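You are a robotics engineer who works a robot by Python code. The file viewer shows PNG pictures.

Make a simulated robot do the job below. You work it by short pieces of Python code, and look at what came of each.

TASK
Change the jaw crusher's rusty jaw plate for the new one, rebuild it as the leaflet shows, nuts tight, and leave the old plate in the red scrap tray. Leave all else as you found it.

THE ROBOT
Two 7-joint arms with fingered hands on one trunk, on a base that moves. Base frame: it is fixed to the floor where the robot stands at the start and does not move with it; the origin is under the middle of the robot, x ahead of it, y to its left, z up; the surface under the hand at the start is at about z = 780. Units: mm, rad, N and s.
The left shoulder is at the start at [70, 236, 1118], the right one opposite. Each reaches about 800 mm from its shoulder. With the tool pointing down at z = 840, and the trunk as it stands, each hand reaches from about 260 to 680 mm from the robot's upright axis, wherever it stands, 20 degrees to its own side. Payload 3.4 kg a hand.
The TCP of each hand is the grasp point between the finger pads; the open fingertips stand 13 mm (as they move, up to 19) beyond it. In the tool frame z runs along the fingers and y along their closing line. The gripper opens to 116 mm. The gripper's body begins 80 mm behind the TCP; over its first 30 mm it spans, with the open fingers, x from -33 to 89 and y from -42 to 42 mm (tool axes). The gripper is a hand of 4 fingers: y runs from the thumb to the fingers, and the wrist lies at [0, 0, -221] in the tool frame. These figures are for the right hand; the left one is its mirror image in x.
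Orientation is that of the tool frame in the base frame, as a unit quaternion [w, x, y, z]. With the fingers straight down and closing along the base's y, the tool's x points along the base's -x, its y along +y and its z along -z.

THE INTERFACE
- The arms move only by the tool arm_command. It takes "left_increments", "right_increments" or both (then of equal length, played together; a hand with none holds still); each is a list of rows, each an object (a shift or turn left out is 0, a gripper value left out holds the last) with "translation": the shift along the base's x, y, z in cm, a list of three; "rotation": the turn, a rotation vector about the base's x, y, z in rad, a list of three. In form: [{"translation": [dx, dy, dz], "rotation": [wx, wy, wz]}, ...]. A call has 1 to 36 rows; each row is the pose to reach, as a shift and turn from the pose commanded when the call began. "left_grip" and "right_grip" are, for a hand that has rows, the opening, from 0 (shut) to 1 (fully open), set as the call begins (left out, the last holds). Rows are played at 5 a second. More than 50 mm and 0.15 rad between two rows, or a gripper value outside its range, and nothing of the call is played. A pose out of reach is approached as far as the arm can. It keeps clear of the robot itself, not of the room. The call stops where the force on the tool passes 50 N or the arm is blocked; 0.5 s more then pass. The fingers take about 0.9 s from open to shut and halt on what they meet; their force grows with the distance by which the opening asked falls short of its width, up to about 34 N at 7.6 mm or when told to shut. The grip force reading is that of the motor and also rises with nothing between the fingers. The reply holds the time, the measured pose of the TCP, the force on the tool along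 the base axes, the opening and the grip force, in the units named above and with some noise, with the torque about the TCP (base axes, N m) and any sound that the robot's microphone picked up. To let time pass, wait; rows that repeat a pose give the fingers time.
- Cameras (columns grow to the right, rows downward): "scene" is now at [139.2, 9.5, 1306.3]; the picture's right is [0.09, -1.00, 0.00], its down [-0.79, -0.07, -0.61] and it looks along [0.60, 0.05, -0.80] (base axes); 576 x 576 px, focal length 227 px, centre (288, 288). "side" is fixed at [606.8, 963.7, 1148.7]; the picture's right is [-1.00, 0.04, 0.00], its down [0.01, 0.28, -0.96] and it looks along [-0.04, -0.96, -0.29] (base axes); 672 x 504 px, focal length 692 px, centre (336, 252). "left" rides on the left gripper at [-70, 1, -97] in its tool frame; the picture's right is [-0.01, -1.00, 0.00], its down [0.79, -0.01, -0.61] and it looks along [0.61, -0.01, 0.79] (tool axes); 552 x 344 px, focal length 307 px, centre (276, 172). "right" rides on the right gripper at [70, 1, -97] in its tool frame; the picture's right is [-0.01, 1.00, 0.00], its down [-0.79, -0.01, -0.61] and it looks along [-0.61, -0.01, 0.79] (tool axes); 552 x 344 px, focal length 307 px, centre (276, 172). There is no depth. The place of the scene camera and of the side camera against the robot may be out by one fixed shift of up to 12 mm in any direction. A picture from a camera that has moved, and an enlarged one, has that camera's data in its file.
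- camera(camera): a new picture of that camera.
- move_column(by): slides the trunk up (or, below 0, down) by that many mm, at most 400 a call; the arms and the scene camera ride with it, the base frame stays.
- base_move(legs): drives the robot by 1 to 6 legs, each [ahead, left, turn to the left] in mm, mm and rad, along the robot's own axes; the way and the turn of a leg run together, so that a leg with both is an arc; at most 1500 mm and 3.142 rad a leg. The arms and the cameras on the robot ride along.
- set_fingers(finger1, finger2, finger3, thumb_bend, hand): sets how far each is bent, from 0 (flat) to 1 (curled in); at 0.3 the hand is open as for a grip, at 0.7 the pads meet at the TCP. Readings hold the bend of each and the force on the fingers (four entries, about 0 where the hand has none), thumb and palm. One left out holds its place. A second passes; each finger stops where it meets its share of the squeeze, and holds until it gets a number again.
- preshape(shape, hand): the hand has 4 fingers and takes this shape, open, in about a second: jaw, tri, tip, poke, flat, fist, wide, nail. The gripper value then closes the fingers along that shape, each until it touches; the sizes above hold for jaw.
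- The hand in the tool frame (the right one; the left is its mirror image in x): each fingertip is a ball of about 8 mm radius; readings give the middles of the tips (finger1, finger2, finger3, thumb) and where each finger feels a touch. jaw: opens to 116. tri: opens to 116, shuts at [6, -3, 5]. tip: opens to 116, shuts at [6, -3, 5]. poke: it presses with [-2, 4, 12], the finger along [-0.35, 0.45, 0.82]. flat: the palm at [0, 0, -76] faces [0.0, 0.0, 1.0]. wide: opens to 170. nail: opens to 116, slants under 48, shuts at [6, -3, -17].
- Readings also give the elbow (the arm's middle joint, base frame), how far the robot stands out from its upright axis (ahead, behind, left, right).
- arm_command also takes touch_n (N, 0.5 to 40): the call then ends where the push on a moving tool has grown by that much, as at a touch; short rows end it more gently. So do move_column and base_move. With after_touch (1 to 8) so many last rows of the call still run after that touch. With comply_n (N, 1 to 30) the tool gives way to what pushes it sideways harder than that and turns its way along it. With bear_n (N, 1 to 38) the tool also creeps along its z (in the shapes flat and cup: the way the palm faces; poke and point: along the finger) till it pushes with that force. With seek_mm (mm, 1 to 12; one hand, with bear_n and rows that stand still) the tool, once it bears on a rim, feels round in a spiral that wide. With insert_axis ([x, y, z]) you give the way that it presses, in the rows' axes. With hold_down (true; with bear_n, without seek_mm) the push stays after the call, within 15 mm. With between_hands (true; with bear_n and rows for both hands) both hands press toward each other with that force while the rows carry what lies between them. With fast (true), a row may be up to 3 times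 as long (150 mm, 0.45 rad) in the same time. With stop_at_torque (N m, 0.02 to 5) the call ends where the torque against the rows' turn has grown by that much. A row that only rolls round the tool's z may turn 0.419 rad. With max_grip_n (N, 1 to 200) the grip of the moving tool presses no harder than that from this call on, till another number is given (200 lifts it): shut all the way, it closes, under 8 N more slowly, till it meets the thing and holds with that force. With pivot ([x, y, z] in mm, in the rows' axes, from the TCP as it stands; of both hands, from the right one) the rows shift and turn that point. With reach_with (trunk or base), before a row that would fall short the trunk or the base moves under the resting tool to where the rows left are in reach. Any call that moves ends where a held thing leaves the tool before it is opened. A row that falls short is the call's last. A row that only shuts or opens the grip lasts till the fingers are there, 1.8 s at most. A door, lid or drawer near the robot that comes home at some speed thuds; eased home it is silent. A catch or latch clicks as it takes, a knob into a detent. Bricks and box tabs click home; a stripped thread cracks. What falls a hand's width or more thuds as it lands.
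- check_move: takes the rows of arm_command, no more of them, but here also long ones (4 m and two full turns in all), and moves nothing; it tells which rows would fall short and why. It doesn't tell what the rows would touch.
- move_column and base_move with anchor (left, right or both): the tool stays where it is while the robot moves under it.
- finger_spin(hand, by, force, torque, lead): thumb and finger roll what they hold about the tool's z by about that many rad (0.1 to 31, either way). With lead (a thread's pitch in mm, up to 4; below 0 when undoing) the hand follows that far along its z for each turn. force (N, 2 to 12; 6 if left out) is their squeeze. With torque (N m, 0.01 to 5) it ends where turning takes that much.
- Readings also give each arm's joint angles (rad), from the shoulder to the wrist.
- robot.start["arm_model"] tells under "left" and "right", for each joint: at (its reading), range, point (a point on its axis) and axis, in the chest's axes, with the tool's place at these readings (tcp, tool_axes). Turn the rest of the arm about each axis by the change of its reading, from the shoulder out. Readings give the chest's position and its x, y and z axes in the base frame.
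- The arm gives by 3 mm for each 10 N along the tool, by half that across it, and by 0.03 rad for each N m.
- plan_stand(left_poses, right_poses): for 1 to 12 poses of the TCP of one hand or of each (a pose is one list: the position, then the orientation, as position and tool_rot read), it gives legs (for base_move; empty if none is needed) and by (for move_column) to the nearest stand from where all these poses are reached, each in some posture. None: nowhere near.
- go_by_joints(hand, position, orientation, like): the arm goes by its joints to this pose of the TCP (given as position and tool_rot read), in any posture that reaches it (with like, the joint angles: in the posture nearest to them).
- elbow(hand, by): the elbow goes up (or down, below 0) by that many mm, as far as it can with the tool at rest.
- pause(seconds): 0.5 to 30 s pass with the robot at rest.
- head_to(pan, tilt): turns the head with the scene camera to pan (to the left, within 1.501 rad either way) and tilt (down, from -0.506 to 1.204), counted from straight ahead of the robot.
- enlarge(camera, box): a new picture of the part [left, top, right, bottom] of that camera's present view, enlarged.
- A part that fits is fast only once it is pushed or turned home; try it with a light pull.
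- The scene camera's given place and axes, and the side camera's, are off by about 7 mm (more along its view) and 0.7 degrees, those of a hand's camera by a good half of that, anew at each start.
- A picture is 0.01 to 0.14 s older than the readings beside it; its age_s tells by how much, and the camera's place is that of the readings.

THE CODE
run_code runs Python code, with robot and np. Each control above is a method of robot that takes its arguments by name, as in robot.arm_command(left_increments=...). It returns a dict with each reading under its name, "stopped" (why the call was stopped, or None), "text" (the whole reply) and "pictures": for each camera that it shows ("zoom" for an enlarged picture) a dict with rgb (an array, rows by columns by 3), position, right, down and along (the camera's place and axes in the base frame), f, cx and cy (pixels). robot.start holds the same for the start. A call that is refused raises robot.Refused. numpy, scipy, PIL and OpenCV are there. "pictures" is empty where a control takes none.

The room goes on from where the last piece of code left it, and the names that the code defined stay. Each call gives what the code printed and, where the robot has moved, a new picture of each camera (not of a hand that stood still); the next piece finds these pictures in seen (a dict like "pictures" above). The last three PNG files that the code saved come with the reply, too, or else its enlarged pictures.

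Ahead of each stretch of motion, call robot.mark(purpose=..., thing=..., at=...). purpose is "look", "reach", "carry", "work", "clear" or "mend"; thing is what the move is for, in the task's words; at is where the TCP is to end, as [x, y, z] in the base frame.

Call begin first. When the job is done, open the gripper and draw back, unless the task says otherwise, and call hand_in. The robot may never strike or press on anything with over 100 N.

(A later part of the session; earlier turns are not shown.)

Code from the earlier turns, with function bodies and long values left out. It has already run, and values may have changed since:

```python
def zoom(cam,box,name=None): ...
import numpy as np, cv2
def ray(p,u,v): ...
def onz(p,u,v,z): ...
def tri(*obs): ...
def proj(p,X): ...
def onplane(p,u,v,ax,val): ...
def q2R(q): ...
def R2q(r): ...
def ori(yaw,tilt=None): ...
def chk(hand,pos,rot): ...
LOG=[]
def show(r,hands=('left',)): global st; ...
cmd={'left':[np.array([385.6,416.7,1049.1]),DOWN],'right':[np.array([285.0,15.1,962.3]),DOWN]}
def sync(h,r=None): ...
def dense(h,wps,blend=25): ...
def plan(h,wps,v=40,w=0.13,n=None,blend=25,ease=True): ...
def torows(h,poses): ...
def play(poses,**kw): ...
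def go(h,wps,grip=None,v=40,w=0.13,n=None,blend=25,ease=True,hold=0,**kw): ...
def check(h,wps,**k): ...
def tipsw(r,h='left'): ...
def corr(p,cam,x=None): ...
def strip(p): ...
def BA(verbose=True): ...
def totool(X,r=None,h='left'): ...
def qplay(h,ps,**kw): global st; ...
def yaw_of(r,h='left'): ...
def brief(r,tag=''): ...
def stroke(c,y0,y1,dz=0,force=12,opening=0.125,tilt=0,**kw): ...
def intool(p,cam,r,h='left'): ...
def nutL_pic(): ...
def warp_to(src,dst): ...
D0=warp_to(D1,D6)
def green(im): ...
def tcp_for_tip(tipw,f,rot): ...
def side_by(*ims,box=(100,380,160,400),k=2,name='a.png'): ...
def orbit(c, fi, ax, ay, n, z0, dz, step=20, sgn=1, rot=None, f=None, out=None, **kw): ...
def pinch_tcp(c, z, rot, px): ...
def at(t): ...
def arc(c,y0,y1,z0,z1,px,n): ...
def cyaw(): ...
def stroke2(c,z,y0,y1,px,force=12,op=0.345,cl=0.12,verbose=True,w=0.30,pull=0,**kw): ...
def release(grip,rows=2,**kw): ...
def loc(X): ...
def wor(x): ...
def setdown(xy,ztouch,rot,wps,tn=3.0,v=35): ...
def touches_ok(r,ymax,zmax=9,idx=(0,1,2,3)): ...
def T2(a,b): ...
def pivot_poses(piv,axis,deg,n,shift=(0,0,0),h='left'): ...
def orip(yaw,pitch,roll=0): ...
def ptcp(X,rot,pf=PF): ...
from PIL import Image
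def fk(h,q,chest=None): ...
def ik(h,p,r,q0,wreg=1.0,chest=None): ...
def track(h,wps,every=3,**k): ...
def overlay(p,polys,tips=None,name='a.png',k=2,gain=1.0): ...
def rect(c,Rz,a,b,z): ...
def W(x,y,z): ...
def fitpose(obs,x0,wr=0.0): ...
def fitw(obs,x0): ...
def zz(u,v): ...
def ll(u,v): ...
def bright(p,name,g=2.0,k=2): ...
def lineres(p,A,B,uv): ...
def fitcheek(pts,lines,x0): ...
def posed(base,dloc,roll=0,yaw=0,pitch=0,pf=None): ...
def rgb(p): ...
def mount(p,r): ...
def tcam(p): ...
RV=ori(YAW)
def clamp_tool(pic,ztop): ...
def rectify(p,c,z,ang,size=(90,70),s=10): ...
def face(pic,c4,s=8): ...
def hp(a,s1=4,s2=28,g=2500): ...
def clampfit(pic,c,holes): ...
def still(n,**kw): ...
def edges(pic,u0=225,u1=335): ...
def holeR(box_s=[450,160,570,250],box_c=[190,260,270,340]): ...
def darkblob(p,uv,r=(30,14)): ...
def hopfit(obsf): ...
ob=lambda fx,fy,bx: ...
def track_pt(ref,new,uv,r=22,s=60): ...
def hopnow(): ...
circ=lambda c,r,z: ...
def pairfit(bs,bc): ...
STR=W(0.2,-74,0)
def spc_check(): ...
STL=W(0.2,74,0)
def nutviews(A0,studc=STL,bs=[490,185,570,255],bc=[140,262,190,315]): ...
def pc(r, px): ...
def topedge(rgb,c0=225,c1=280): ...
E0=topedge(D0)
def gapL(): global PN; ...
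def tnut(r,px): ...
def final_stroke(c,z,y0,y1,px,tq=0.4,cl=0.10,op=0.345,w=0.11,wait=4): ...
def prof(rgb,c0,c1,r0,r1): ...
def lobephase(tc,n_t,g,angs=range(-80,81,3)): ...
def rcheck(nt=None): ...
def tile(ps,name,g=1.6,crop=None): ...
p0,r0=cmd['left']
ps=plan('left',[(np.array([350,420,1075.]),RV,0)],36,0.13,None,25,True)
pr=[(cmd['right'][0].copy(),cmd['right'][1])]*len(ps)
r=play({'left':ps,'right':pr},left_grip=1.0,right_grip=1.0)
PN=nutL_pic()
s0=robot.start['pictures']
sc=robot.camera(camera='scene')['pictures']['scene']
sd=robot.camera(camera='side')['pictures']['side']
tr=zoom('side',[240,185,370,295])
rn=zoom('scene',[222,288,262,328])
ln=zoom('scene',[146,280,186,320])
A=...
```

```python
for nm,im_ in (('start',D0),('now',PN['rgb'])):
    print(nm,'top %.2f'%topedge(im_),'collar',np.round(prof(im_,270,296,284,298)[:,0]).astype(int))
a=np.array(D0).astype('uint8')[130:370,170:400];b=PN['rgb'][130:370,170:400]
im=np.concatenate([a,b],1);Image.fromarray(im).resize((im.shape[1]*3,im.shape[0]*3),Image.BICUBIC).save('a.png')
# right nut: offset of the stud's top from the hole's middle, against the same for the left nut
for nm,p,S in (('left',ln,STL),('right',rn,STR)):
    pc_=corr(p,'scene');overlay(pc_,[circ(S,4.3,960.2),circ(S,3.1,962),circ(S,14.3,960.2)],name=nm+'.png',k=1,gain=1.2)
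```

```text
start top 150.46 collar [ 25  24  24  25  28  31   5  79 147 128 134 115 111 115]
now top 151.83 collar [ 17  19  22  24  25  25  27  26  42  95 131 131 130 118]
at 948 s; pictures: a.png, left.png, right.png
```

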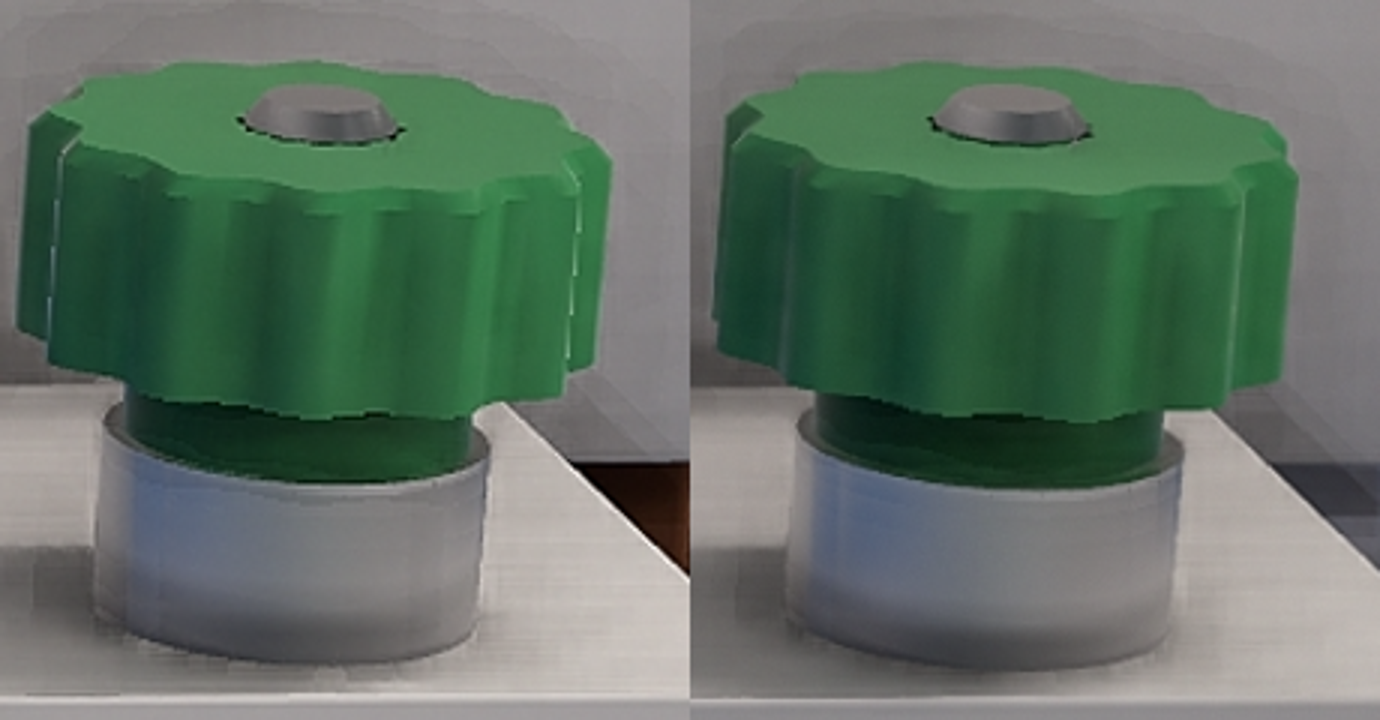

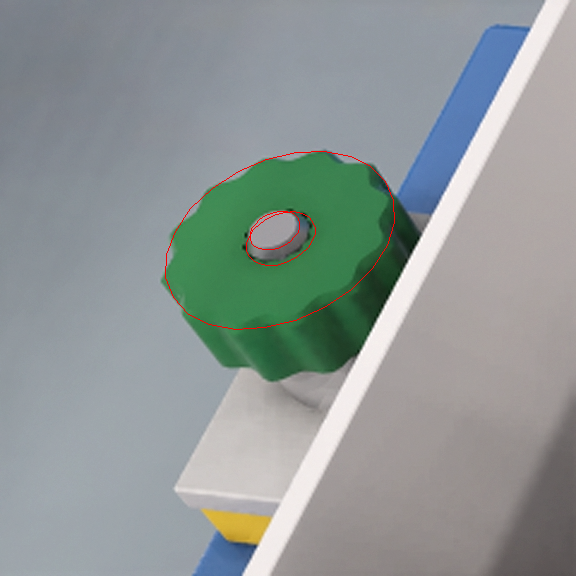

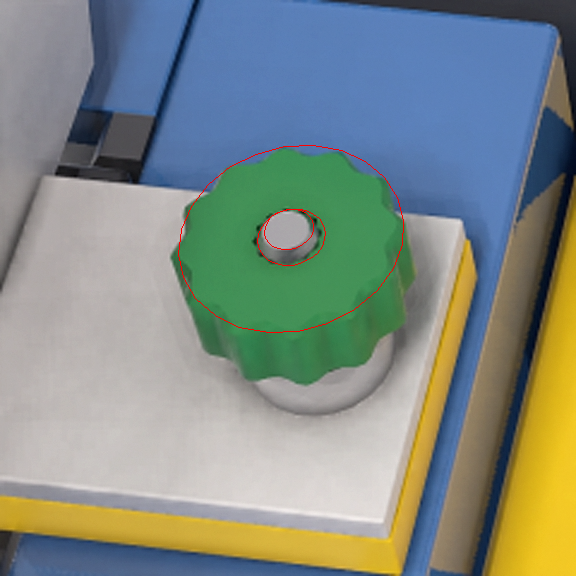

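Request:
hand_in()

```text
Handed in.
```

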